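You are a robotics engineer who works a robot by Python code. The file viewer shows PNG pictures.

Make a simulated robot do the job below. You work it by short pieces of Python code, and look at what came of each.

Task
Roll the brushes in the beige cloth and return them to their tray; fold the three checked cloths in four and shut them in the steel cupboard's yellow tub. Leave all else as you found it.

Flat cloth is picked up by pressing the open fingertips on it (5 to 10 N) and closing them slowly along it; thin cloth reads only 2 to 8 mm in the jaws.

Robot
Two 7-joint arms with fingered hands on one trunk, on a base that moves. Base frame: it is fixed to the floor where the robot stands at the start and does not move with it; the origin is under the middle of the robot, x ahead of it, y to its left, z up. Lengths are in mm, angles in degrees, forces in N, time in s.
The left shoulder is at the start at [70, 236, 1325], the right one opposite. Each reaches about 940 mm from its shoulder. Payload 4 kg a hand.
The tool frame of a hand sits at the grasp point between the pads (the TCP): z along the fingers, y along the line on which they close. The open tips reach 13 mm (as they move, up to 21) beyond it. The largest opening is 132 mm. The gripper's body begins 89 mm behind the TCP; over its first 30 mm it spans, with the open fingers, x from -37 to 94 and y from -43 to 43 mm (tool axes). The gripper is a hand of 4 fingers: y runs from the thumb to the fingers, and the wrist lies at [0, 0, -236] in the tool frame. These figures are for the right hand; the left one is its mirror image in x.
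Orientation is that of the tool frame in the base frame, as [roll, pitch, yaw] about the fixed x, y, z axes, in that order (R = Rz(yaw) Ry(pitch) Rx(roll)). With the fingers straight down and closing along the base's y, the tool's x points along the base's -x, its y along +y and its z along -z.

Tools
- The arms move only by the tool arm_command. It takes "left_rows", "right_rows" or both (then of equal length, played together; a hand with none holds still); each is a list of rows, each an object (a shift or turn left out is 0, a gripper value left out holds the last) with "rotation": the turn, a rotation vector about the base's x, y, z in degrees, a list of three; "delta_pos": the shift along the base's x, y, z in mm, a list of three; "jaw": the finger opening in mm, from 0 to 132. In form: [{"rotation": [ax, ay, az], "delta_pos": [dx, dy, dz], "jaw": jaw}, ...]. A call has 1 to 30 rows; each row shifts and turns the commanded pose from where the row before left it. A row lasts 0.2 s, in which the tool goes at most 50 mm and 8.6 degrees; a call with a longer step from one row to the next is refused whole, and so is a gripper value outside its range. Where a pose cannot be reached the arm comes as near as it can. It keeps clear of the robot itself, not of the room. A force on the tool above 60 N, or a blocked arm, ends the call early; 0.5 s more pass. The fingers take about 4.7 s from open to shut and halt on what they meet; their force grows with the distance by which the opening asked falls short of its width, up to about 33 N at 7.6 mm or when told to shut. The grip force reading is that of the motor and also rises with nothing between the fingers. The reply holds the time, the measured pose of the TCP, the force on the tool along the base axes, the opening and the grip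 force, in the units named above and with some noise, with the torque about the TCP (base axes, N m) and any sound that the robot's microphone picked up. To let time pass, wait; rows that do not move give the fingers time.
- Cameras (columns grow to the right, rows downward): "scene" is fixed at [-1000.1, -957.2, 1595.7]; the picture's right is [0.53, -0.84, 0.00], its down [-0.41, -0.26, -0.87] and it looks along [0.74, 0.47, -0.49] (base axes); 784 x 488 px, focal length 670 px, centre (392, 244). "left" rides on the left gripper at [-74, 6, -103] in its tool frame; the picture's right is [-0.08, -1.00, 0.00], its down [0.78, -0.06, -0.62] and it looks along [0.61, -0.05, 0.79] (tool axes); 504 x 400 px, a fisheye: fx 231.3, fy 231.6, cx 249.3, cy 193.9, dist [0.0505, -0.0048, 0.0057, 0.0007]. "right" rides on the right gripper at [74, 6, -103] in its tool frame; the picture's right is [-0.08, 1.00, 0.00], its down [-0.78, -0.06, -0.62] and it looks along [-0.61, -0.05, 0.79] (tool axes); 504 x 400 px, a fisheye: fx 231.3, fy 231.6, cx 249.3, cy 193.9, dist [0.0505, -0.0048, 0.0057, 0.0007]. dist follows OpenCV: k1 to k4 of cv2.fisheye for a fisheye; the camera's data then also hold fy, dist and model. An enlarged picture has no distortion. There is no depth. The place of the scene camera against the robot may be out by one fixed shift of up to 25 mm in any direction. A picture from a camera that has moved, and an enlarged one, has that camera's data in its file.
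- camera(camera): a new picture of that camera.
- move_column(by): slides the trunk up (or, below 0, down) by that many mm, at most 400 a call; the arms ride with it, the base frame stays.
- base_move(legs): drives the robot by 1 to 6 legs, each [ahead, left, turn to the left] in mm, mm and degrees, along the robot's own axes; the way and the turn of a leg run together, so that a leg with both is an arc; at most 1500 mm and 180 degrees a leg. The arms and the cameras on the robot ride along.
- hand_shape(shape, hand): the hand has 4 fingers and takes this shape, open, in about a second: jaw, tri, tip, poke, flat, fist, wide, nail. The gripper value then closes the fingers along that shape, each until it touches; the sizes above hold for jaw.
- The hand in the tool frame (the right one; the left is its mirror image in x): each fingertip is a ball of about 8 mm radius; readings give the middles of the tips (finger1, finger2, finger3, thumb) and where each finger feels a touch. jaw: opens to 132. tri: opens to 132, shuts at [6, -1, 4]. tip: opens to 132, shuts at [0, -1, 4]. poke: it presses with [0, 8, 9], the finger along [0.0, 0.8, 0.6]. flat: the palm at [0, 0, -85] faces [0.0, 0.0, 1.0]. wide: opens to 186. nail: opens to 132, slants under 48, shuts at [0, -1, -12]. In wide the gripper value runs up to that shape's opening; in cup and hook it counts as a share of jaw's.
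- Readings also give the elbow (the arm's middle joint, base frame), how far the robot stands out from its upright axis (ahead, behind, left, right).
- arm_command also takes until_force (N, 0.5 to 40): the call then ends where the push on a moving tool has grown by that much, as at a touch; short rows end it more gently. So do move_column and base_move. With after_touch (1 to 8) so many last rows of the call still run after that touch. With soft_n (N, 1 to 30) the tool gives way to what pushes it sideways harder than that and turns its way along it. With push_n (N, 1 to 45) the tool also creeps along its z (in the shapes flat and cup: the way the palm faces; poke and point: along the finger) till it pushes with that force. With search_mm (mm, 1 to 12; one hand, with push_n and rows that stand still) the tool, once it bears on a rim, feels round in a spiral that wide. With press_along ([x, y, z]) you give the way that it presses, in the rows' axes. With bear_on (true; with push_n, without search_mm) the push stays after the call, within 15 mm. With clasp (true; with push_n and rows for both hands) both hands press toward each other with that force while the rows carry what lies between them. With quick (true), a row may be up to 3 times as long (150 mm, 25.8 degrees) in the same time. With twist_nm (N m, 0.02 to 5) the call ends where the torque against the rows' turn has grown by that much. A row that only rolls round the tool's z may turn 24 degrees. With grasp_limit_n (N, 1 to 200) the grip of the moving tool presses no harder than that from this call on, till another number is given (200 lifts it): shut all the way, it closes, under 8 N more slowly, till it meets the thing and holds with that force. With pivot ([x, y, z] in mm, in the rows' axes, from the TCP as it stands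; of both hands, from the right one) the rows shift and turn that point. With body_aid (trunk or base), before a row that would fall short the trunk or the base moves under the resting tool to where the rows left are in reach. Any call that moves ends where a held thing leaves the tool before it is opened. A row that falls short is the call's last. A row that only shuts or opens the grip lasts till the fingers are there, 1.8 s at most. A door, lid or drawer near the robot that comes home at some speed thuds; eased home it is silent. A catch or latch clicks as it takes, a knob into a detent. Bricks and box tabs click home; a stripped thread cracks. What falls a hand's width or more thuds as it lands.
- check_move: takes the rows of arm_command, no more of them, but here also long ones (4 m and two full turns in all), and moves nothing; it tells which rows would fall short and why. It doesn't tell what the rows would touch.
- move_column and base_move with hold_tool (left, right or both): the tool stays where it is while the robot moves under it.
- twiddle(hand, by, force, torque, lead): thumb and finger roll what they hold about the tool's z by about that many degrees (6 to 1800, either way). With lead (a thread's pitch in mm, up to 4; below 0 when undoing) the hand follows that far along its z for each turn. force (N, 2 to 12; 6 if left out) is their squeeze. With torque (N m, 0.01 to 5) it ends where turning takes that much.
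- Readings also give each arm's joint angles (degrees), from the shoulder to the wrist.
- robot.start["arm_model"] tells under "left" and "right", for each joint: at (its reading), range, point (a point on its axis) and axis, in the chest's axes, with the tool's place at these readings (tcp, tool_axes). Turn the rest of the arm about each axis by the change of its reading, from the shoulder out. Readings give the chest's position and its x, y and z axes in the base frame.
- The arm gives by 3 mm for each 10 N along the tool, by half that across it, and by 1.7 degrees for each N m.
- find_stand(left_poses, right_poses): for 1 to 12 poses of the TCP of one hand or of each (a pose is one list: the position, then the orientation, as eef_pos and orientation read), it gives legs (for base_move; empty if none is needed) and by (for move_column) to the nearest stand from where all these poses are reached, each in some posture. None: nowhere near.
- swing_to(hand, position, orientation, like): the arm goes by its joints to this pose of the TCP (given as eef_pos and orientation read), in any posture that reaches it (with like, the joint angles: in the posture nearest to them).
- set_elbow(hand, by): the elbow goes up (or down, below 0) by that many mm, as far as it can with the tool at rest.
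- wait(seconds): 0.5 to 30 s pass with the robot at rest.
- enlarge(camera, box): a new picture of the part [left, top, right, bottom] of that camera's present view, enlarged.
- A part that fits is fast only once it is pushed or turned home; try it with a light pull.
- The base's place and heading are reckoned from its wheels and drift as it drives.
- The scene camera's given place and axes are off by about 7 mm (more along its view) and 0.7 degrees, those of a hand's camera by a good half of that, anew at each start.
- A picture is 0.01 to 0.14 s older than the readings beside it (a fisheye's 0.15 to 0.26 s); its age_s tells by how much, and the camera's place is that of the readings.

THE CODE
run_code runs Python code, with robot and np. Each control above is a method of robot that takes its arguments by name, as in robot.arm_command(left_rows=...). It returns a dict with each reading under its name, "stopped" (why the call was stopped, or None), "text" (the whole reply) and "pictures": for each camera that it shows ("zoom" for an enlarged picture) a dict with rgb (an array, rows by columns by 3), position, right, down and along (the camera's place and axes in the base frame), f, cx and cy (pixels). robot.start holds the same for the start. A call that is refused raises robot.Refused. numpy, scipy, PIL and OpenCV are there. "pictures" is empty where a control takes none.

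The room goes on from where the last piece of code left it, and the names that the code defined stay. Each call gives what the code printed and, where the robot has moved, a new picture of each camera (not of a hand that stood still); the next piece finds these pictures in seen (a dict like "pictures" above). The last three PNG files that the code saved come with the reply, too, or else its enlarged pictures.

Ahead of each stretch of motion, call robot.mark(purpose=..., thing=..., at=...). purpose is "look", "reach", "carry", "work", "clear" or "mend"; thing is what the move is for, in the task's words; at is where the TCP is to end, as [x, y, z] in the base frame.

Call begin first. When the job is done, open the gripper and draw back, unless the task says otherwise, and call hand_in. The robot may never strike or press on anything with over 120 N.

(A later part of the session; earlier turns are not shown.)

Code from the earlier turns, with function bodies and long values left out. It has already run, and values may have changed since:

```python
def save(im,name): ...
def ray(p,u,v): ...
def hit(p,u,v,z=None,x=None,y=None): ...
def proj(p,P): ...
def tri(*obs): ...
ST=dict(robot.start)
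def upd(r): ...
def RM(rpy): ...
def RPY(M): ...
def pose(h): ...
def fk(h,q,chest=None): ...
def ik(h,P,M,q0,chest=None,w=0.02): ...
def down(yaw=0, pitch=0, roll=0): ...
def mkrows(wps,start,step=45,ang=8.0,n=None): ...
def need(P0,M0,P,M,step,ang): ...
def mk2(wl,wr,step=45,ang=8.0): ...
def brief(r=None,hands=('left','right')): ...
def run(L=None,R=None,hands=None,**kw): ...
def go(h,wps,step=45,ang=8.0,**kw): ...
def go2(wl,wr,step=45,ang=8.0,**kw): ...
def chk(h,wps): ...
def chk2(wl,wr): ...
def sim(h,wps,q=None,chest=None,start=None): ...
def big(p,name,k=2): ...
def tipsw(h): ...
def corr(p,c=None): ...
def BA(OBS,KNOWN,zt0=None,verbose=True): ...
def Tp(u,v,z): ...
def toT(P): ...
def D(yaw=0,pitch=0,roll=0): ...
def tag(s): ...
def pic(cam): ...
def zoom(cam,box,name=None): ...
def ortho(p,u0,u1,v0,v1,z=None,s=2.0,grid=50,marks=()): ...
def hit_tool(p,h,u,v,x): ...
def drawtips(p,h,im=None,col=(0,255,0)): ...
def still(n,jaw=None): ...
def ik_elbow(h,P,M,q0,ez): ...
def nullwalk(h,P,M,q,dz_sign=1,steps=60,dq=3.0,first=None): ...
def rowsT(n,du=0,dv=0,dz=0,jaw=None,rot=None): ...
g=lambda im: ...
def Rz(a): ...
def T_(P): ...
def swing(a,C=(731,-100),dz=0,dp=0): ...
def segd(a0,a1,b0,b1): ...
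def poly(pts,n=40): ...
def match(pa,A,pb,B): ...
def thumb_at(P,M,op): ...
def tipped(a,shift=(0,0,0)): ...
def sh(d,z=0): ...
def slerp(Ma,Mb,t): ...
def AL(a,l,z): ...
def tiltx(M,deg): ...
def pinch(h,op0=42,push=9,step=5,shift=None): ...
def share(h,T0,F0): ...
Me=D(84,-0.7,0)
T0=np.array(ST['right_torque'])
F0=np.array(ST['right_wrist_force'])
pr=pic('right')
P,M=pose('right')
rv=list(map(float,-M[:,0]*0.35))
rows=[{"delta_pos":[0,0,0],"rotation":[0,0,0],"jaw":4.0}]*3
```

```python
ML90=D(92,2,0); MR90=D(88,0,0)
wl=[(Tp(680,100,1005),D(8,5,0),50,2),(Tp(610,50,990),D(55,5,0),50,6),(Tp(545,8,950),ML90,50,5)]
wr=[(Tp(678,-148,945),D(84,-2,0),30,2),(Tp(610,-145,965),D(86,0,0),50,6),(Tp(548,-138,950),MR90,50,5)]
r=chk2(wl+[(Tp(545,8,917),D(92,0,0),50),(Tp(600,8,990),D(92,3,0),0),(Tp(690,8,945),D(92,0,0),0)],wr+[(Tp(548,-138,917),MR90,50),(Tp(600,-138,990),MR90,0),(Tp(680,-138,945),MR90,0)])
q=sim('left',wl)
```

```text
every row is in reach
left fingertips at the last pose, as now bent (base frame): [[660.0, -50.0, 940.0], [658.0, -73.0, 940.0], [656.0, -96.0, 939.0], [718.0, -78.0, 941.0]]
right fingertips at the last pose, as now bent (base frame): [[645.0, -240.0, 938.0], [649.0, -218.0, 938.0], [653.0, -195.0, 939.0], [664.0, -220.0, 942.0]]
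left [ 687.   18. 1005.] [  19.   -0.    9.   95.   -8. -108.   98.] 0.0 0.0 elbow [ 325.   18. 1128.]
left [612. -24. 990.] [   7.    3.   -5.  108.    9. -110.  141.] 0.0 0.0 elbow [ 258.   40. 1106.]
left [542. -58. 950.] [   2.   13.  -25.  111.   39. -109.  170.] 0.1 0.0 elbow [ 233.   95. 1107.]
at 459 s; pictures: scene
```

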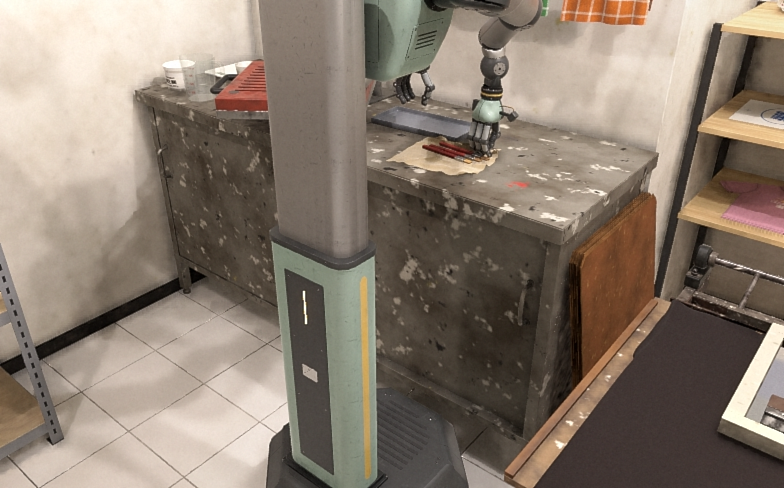

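```python
robot.mark(purpose='reach',thing='beige cloth',at=Tp(545,-138,918).tolist())
r=go2(wl,wr)
pr=pic('right'); pl=pic('left')
mk=[T_(p) for p in tipsw('right')]+[T_(p) for p in tipsw('left')]
save(ortho(pr,440,760,-250,100,z=906,s=2.4,marks=mk),'o.png')
save(ortho(pl,440,760,-250,100,z=906,s=2.4,marks=mk),'o2.png')
z=zoom('scene',[380,115,520,200],'z.png')
print(mk)
```

```text
l p [542.8, -57.9, 949.7] o [-178.0, -0.1, -95.0] F [-0.9, 1.0, 0.7] op 49.2 g 0.0 q [1, 12, -22, 111, 34, -109, 173]
r p [527.2, -202.9, 948.3] o [179.8, 0.1, -98.9] F [-0.1, 0.0, 0.0] op 49.0 g 0.1 q [77, 2, -107, 84, -71, -12, -6]
  > left joints allow a turn about the tool's z of: [200.0, -10.0]
  > right joints allow a turn about the tool's z of: [180.0, -190.0]
  > stops so far: 1, the hardest at 64 N
[array([ 513.9, -160.3,  943.2]), array([ 514.8, -135.9,  943.1]), array([ 515.1, -114.3,  943.7]), array([ 581.5, -138.8,  943.3]), array([512.3,  29.5, 944.2]), array([514.2,   6.5, 943.4]), array([514.8, -15.9, 942.9]), array([580.4,   8. , 947. ])]
at 462 s; pictures: scene, right, left, o.png, o2.png, z.png
```

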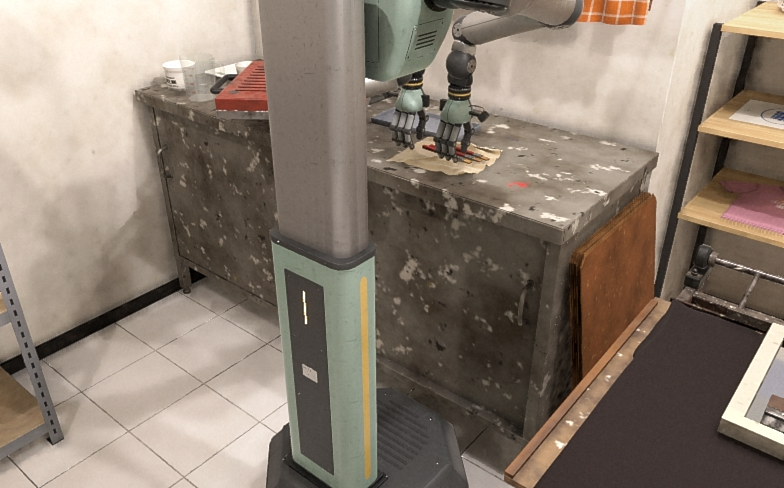

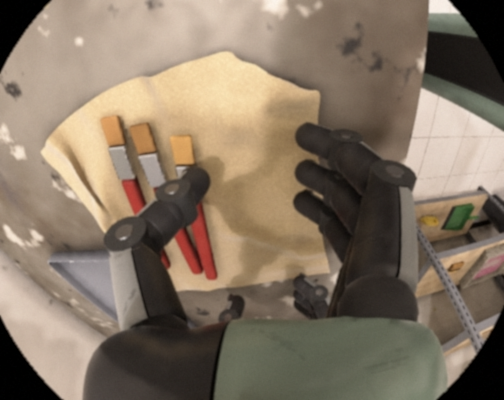

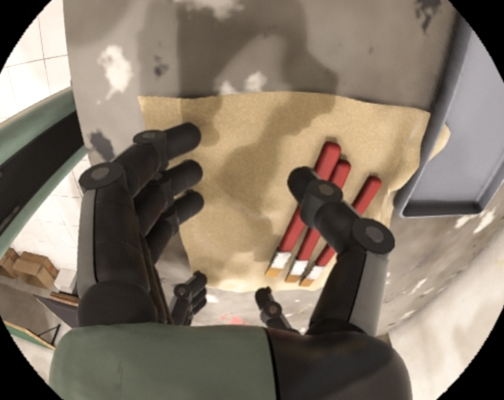

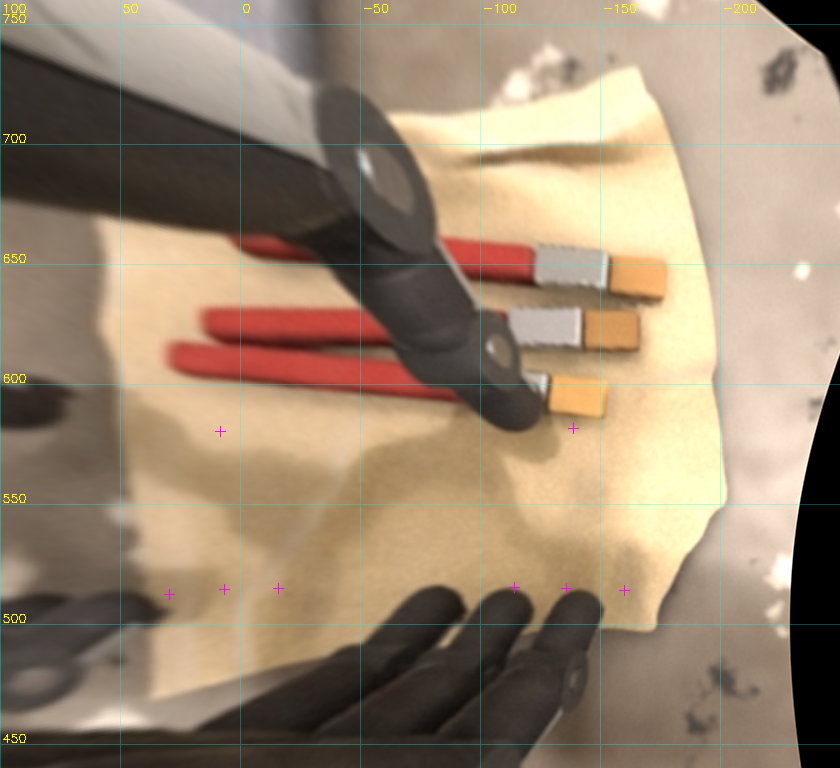

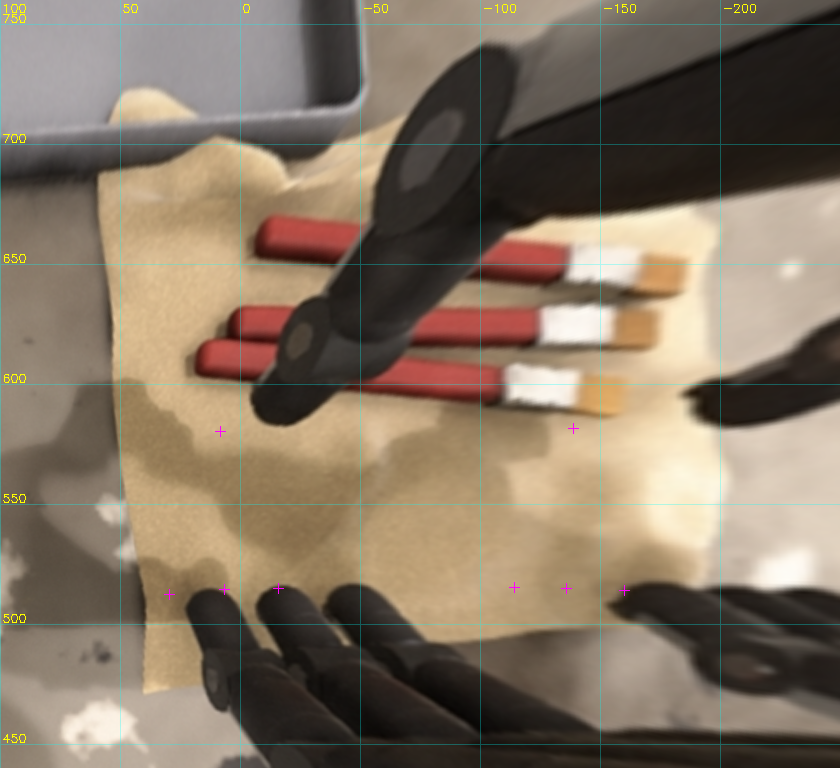

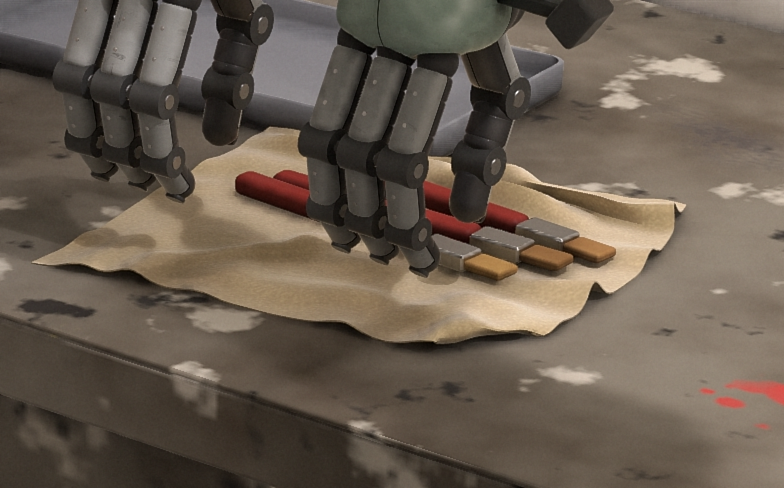

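```python
ML90=D(92,0.3,0); MR90=D(90,0,0)
wl=[(Tp(532,8,930),ML90,50,3),(Tp(531,8,921),ML90,50,2)]
wr=[(Tp(543,-135,930),MR90,46,3),(Tp(542,-135,921),MR90,46,2)]
r=go2(wl,wr)
Z0={h:(np.array(ST[h+'_torque']),np.array(ST[h+'_wrist_force'])) for h in ('left','right')}
r=run(L=still(4),R=still(4),push_n=10)
for h in ('left','right'): print(h,share(h,*Z0[h]),[T_(p) for p in tipsw(h)])
pr=pic('right'); pl=pic('left'); big(pr,'r.png'); big(pl,'l.png')
```

```text
l p [527.7, -56.5, 921.5] o [-179.5, 0.0, -95.0] F [-0.8, 0.7, 0.9] op 49.2 g 0.1 q [-1, 12, -24, 109, 39, -106, 169]
r p [521.7, -199.4, 920.8] o [-179.9, -0.3, -96.9] F [0.0, 0.1, -0.3] op 45.5 g 0.0 q [74, 1, -109, 82, -69, -13, -9]
  > left joints allow a turn about the tool's z of: [220.0, -20.0]
  > right joints allow a turn about the tool's z of: [190.0, -180.0]
  > stops so far: 1, the hardest at 64 N
l p [527.3, -56.3, 915.4] o [180.0, -0.1, -95.0] F [-1.5, 2.5, 11.5] op 49.8 g 0.0 q [-1, 11, -23, 107, 39, -105, 168]
r p [521.2, -199.3, 916.4] o [179.9, -0.1, -96.8] F [-0.7, -1.3, 10.7] op 45.5 g 0.1 q [74, 1, -110, 81, -68, -13, -10]
  > left joints allow a turn about the tool's z of: [220.0, -20.0]
  > right joints allow a turn about the tool's z of: [190.0, -180.0]
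  > stops so far: 1, the hardest at 64 N
left (np.float64(10.6), 'fingers', np.float64(8.3), 'thumb', np.float64(2.3)) [array([496.5,  29.2, 911.1]), array([498.5,   6.2, 910.2]), array([497.8, -17. , 910.9]), array([564.7,   7.7, 911.5])]
right (np.float64(11.0), 'fingers', np.float64(8.2), 'thumb', np.float64(2.8)) [array([ 510. , -158.3,  912.2]), array([ 510.1, -135.6,  912. ]), array([ 510.8, -112.1,  911.5]), array([ 574.4, -135.2,  911.9])]
at 465 s; pictures: scene, right, left, r.png, l.png
```

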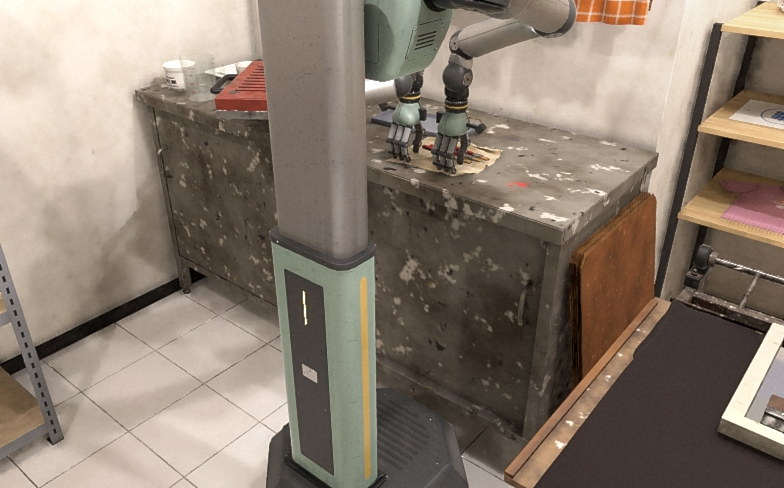

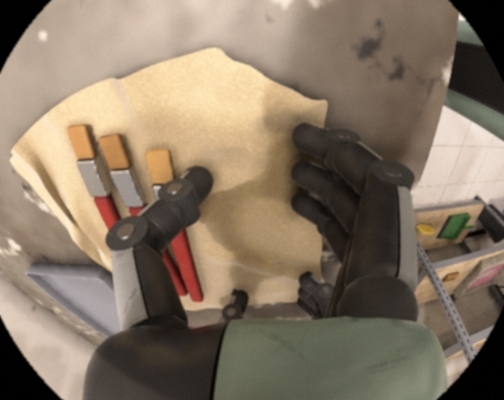

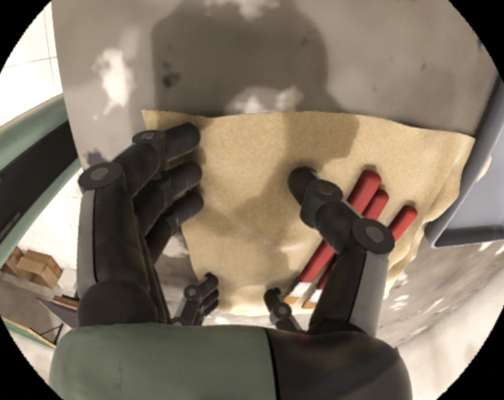

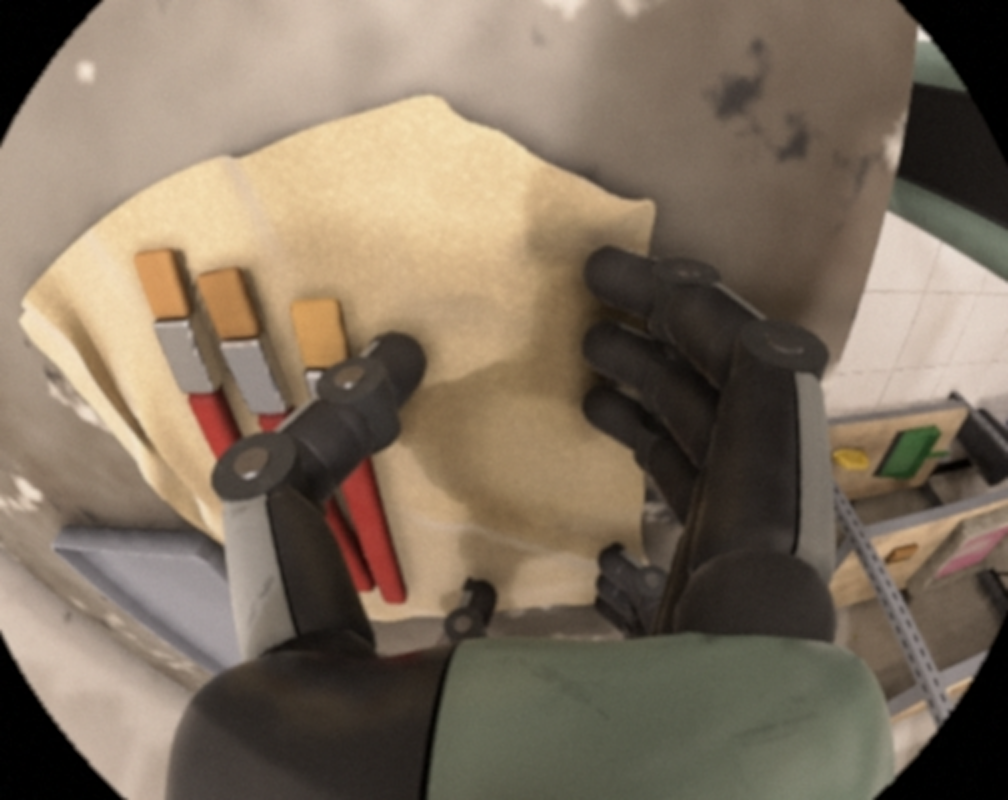

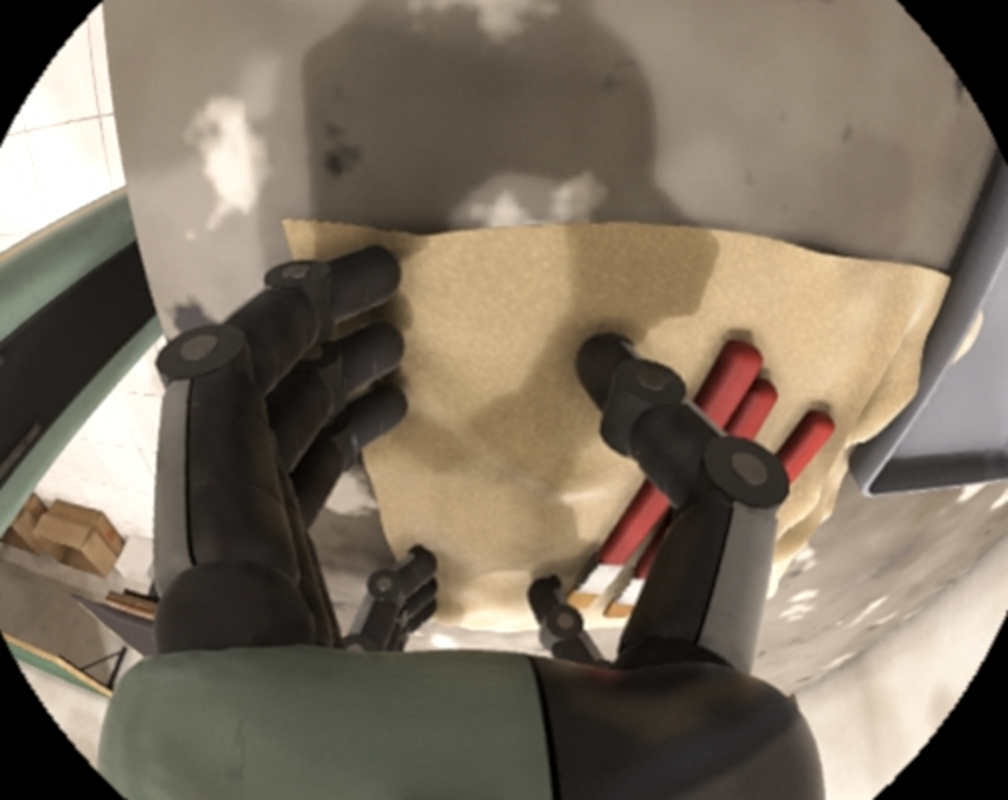

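```python
def closerows(h,op1,n,keep='thumb',tilt=0.0):
    P,M=pose(h); op0=ST[h+'_opening']
    s={'thumb':-1,'fingers':1,None:0}[keep]
    y=M[:,1].copy(); y[2]=0; y/=np.linalg.norm(y)
    d=s*y*(op0-op1)/2/n
    return [{"delta_pos":list(map(float,d)),"rotation":list(map(float,-M[:,0]*tilt/n)),"jaw":float(op0+(op1-op0)*(i+1)/n)} for i in range(n)]
r=run(L=closerows('left',16,9,tilt=1.8)+still(1),R=closerows('right',16,9,tilt=1.8)+still(1),push_n=10)
for h in ('left','right'): print(h,share(h,*Z0[h]),[T_(p) for p in tipsw(h)])
z1=zoom('right',[160,80,340,260],'z1.png'); z2=zoom('left',[160,80,340,260],'z2.png')
z=zoom('scene',[380,125,500,195],'z.png')
```

```text
l p [544.2, -58.4, 912.9] o [178.3, 0.1, -94.8] F [-1.0, 0.9, 12.5] op 9.8 g 3.7 q [3, 9, -22, 103, 38, -107, 167]
r p [535.7, -201.6, 914.6] o [178.3, -0.3, -97.1] F [-0.1, -0.1, 5.1] op 11.2 g 3.9 q [74, 0, -109, 76, -68, -10, -13]
  > left joints allow a turn about the tool's z of: [210.0, -30.0]
  > right joints allow a turn about the tool's z of: [190.0, -180.0]
  > stops so far: 1, the hardest at 64 N
left (np.float64(11.6), 'fingers', np.float64(9.5), 'thumb', np.float64(2.1)) [array([537.4,  30.4, 910.7]), array([534.9,   6.6, 910. ]), array([539.3, -16.2, 909.6]), array([551.6,   7.5, 912.3])]
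right (np.float64(5.4), 'fingers', np.float64(2.6), 'thumb', np.float64(2.8)) [array([ 545.3, -158.6,  911.6]), array([ 544.5, -135.5,  911.4]), array([ 546.8, -112.8,  912. ]), array([ 562.7, -135.7,  914.9])]
at 468 s; pictures: scene, right, left, z1.png, z2.png, z.png
```

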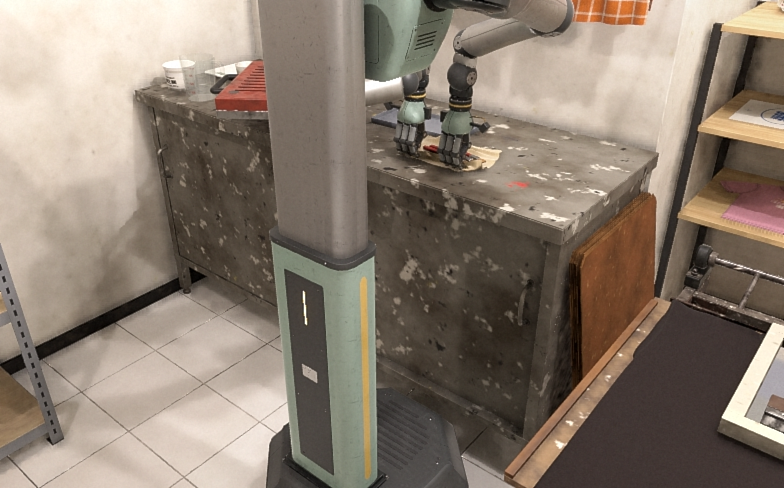

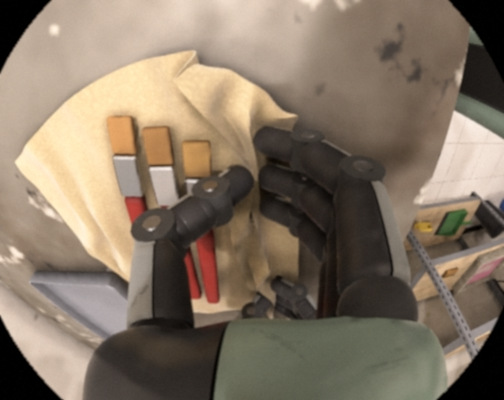

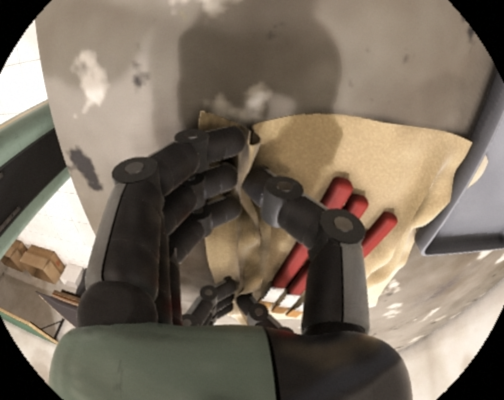

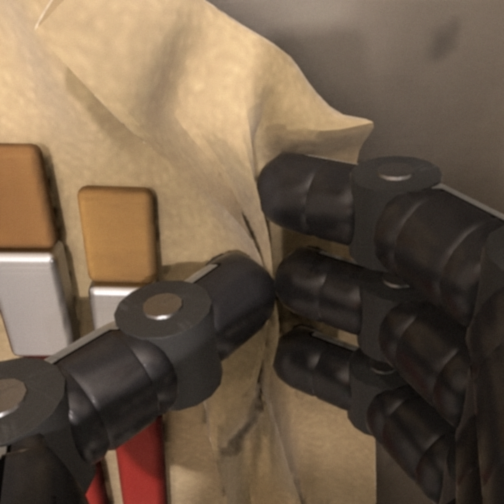

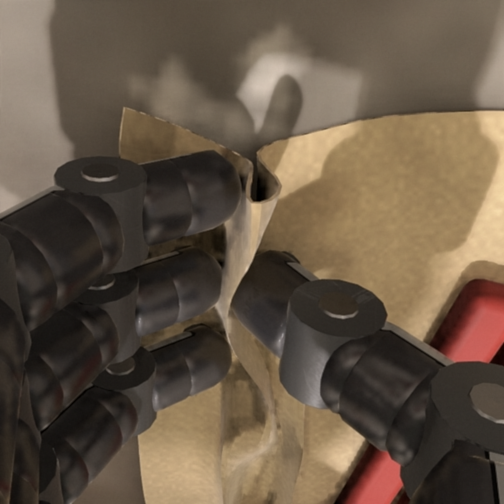

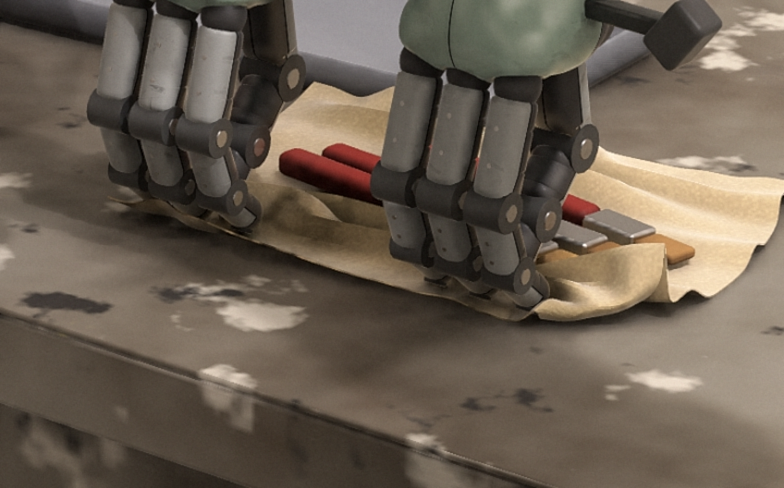

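```python
def shut(hs,push=8,limit=18,js=(10,5,0,0,0)):
    for k in range(3):
        rows=[{"delta_pos":[0,0,0],"rotation":[0,0,0],"jaw":float(j)} for j in js]
        r=run(**{('L' if h=='left' else 'R'):[dict(x) for x in rows] for h in hs},push_n=push,grasp_limit_n=limit)
        if not r['stopped']: break
        js=(0,0,0)
    return r
r=shut(['left','right'])
for h in ('left','right'): print(h,[T_(p) for p in tipsw(h)])
robot.mark(purpose='work',thing='beige cloth',at=Tp(690,-135,940).tolist())
r=run(L=rowsT(3,du=2,dz=20),R=rowsT(3,du=2,dz=20))
for h in ('left','right'): print(h,[T_(p) for p in tipsw(h)])
z1=zoom('right',[160,80,340,260],'z1.png'); z2=zoom('left',[160,80,340,260],'z2.png')
z=zoom('scene',[380,125,500,195],'z.png')
```

```text
l p [545.0, -58.4, 914.0] o [178.4, 0.1, -94.9] F [-0.3, 0.2, 7.8] op 4.2 g 18.0 q [3, 10, -22, 103, 38, -107, 167]
r p [536.5, -201.3, 915.1] o [178.3, -0.3, -97.1] F [1.1, -0.1, 10.6] op 5.2 g 18.0 q [74, 0, -109, 76, -68, -10, -13]
  > left joints allow a turn about the tool's z of: [210.0, -20.0]
  > right joints allow a turn about the tool's z of: [190.0, -180.0]
  > stops so far: 1, the hardest at 64 N
left [array([546. ,  29.9, 911.9]), array([535.7,   6.9, 910.1]), array([545.5, -15.7, 911.7]), array([552.1,   7.3, 914.2])]
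right [array([ 554. , -158.6,  913.3]), array([ 543.8, -135.2,  911.3]), array([ 552.1, -112.6,  911.9]), array([ 563. , -134.6,  913.8])]
l p [547.0, -58.6, 931.2] o [178.3, 0.1, -94.8] F [-0.9, -0.1, 0.8] op 0.2 g 18.5 q [4, 11, -24, 105, 38, -110, 169]
r p [538.8, -201.5, 931.5] o [178.3, -0.4, -97.1] F [-0.2, 1.5, -0.1] op 1.8 g 18.5 q [75, 0, -108, 78, -70, -9, -12]
  > left joints allow a turn about the tool's z of: [200.0, -20.0]
  > right joints allow a turn about the tool's z of: [190.0, -180.0]
  > stops so far: 1, the hardest at 64 N
left [array([549.2,  30. , 929.9]), array([536. ,   6.7, 926.4]), array([549.6, -15.9, 929.4]), array([552.2,   8.1, 931.6])]
right [array([ 557.9, -158.9,  930.8]), array([ 546.8, -135.1,  926.2]), array([ 555.8, -113.3,  928.3]), array([ 562. , -134.9,  930.4])]
at 471 s; pictures: scene, right, left, z1.png, z2.png, z.png
```

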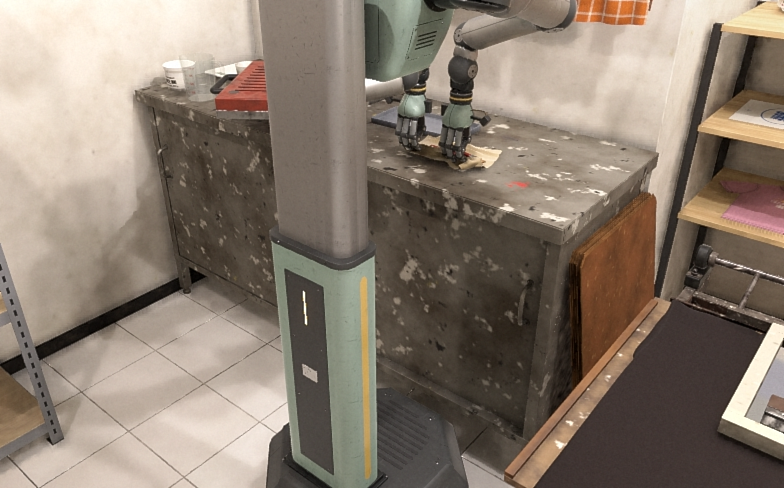

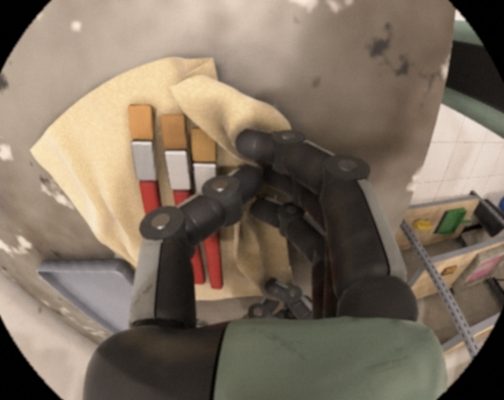

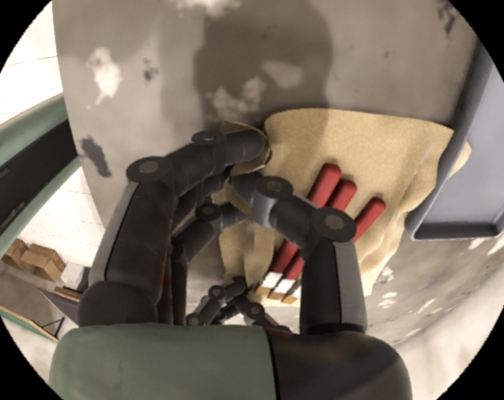

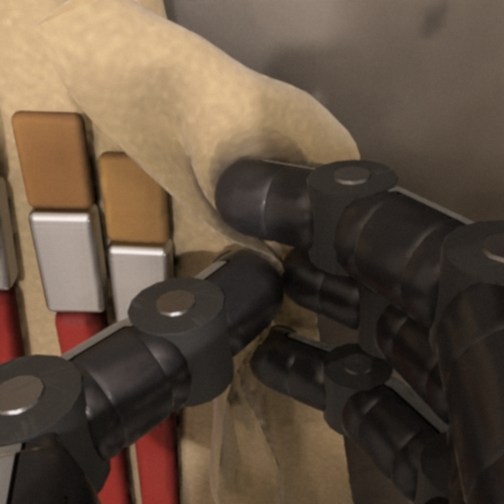

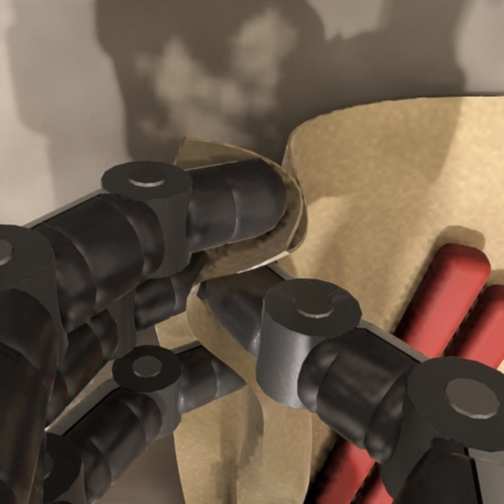

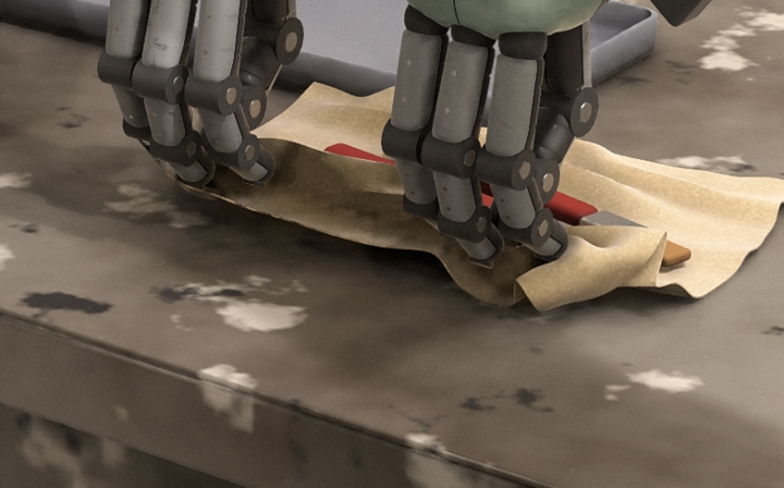

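```python
PLp,MLp=pose('left'); PRp,MRp=pose('right'); print(T_(PLp),T_(PRp))
wl=[(Tp(575,8,940),MLp,None,3),(Tp(640,6,940),MLp,None,7)]
wr=[(Tp(580,-135,940),MRp,None,3),(Tp(638,-136,940),MRp,None,7)]
r=go2(wl,wr)
pr=pic('right'); pl=pic('left'); big(pr,'r.png'); big(pl,'l.png')
z=zoom('scene',[395,115,515,190],'z.png')
```

```text
[550.1   7.5 931.2] [ 559.1 -135.3  931.5]
l p [635.7, -70.9, 940.0] o [178.2, 0.1, -94.9] F [-1.0, -0.4, 0.9] op 0.0 g 18.3 q [17, 5, -20, 89, 36, -108, 164]
r p [616.2, -210.7, 940.2] o [178.3, -0.3, -97.0] F [0.3, 1.4, 0.1] op 0.5 g 18.0 q [77, -5, -109, 59, -69, 0, -24]
  > left joints allow a turn about the tool's z of: [200.0, -30.0]
  > right joints allow a turn about the tool's z of: [210.0, -170.0]
  > stops so far: 1, the hardest at 64 N
at 474 s; pictures: scene, right, left, r.png, l.png, z.png
```

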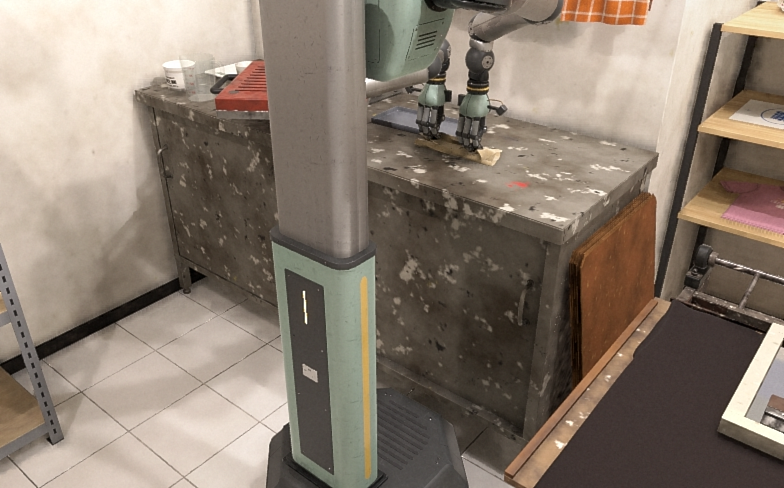

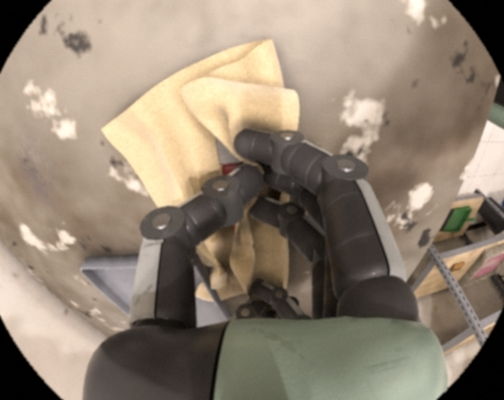

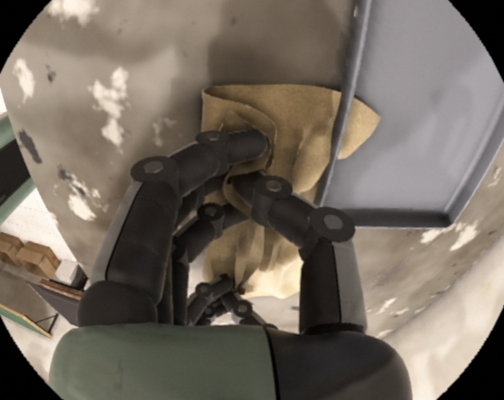

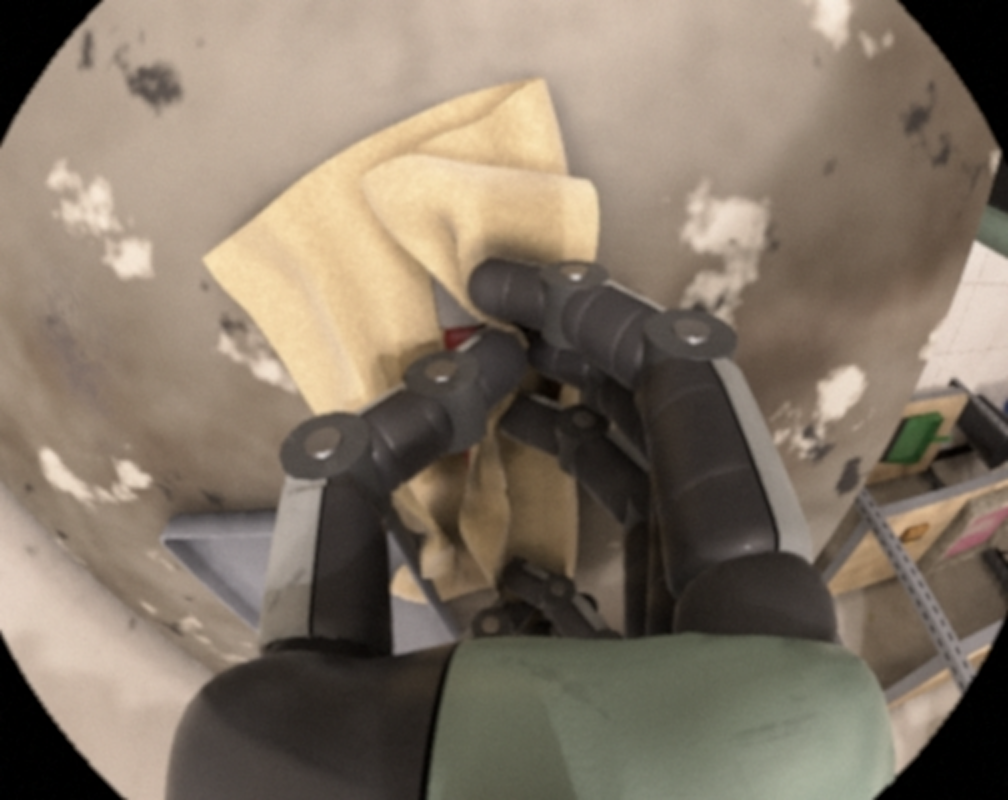

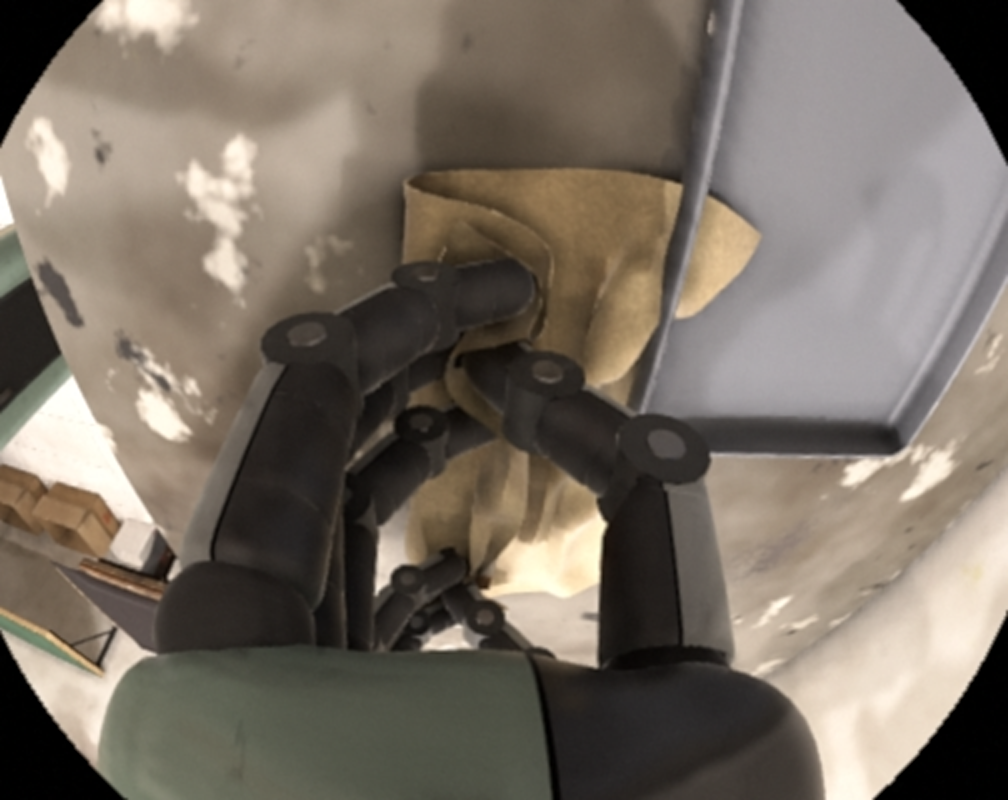

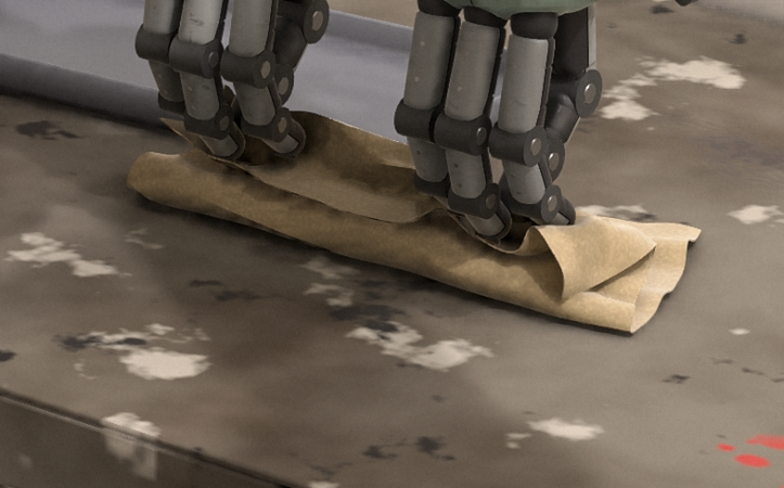

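```python
wl=[(Tp(692,4,941),MLp,None,7)]
wr=[(Tp(692,-138,938),MRp,None,7)]
r=chk2(wl,wr)
if 'every row' in r['text']:
    r=go2(wl,wr)
    pr=pic('right'); pl=pic('left')
    z1=zoom('right',[130,20,400,290],'z1.png'); z2=zoom('left',[130,50,370,290],'z2.png')
    z=zoom('scene',[405,110,525,185],'z.png')
```

```text
every row is in reach
left fingertips at the last pose, as now bent (base frame): [[692.0, -56.0, 938.0], [674.0, -78.0, 934.0], [686.0, -102.0, 938.0], [690.0, -79.0, 939.0]]
right fingertips at the last pose, as now bent (base frame): [[667.0, -243.0, 937.0], [656.0, -219.0, 932.0], [668.0, -197.0, 935.0], [673.0, -221.0, 937.0]]
l p [688.1, -78.7, 939.8] o [178.2, 0.0, -95.0] F [-1.4, -0.9, 0.9] op 0.0 g 18.2 q [26, 1, -18, 75, 40, -104, 158]
r p [671.8, -219.1, 937.2] o [178.3, -0.3, -97.0] F [-0.1, 1.9, 0.2] op 0.5 g 18.1 q [76, -14, -115, 34, -68, 10, -37]
  > left joints allow a turn about the tool's z of: [360.0, -50.0]
  > right joints allow a turn about the tool's z of: [240.0, -160.0]
  > stops so far: 1, the hardest at 64 N
at 476 s; pictures: scene, right, left, z1.png, z2.png, z.png
```

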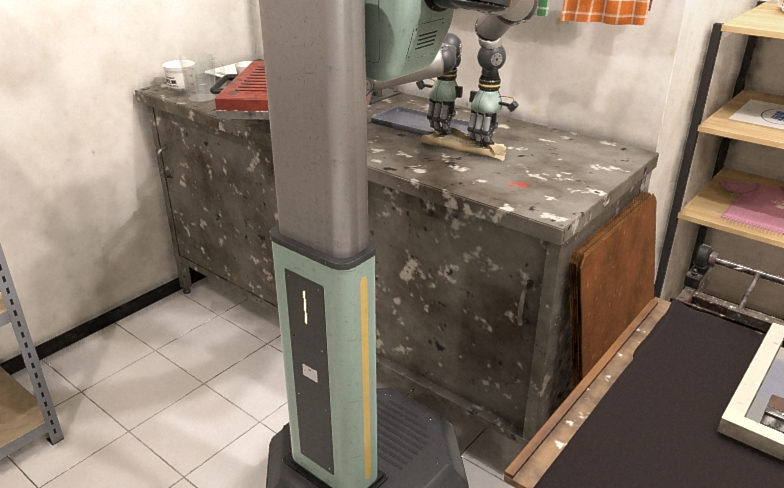

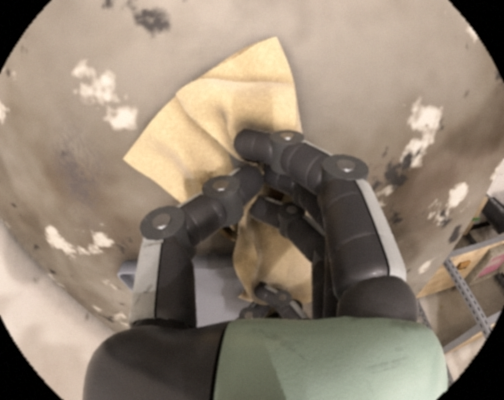

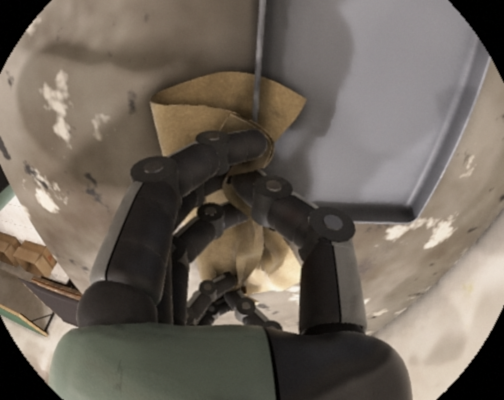

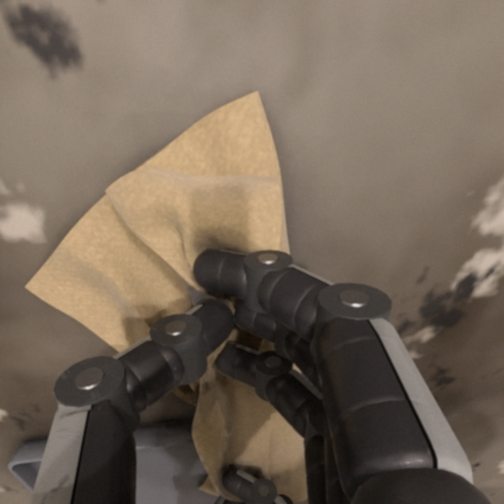

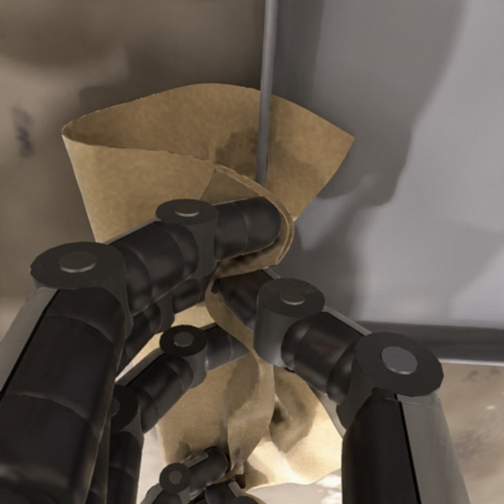

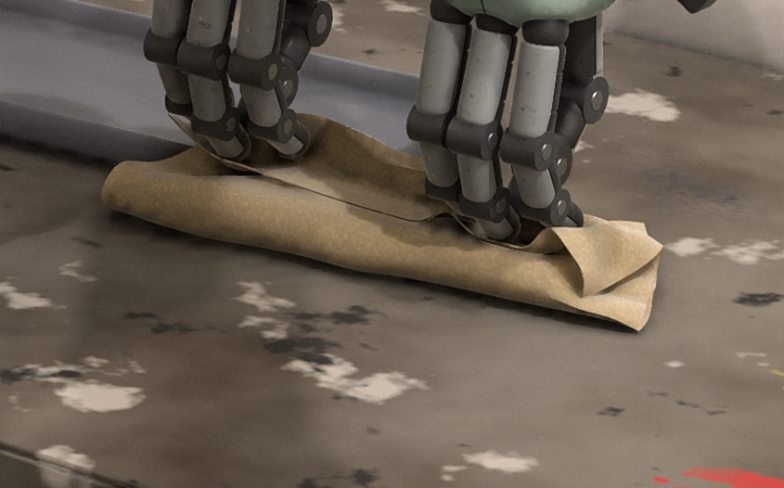

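```python
ML2=D(92,2,0); MR2=D(90,8,2)
wl=[(Tp(708,4,939),MLp,None,3),(Tp(720,4,939),MLp,26,5),(Tp(722,4,968),ML2,50,3)]
wr=[(Tp(714,-138,930),D(90,5,2),None,3),(Tp(726,-138,930),D(90,7,2),26,5),(Tp(724,-138,965),MR2,50,3)]
r=chk2(wl,wr)
if 'every row' in r['text']:
    r=go2(wl,wr)
    if r['stopped']: print('stopped early')
    pr=pic('right'); pl=pic('left'); big(pr,'r.png'); big(pl,'l.png')
    z=zoom('scene',[405,110,525,185],'z.png')
```

```text
every row is in reach
left fingertips at the last pose, as now bent (base frame): [[722.0, -61.0, 966.0], [704.0, -82.0, 962.0], [716.0, -106.0, 966.0], [720.0, -84.0, 967.0]]
right fingertips at the last pose, as now bent (base frame): [[698.0, -248.0, 964.0], [687.0, -224.0, 958.0], [699.0, -202.0, 963.0], [703.0, -226.0, 965.0]]
l p [717.0, -83.0, 968.3] o [-177.9, -0.1, -94.5] F [-1.0, 0.8, 0.5] op 49.5 g 0.0 q [29, 1, -18, 75, 40, -103, 158]
r p [700.4, -225.1, 965.5] o [-171.9, 1.8, -96.7] F [0.0, -0.1, -0.1] op 50.2 g 0.2 q [80, -5, -110, 53, -63, -3, -30]
  > left joints allow a turn about the tool's z of: [360.0, -50.0]
  > right joints allow a turn about the tool's z of: [300.0, -170.0]
  > stops so far: 1, the hardest at 64 N
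at 480 s; pictures: scene, right, left, r.png, l.png, z.png
```

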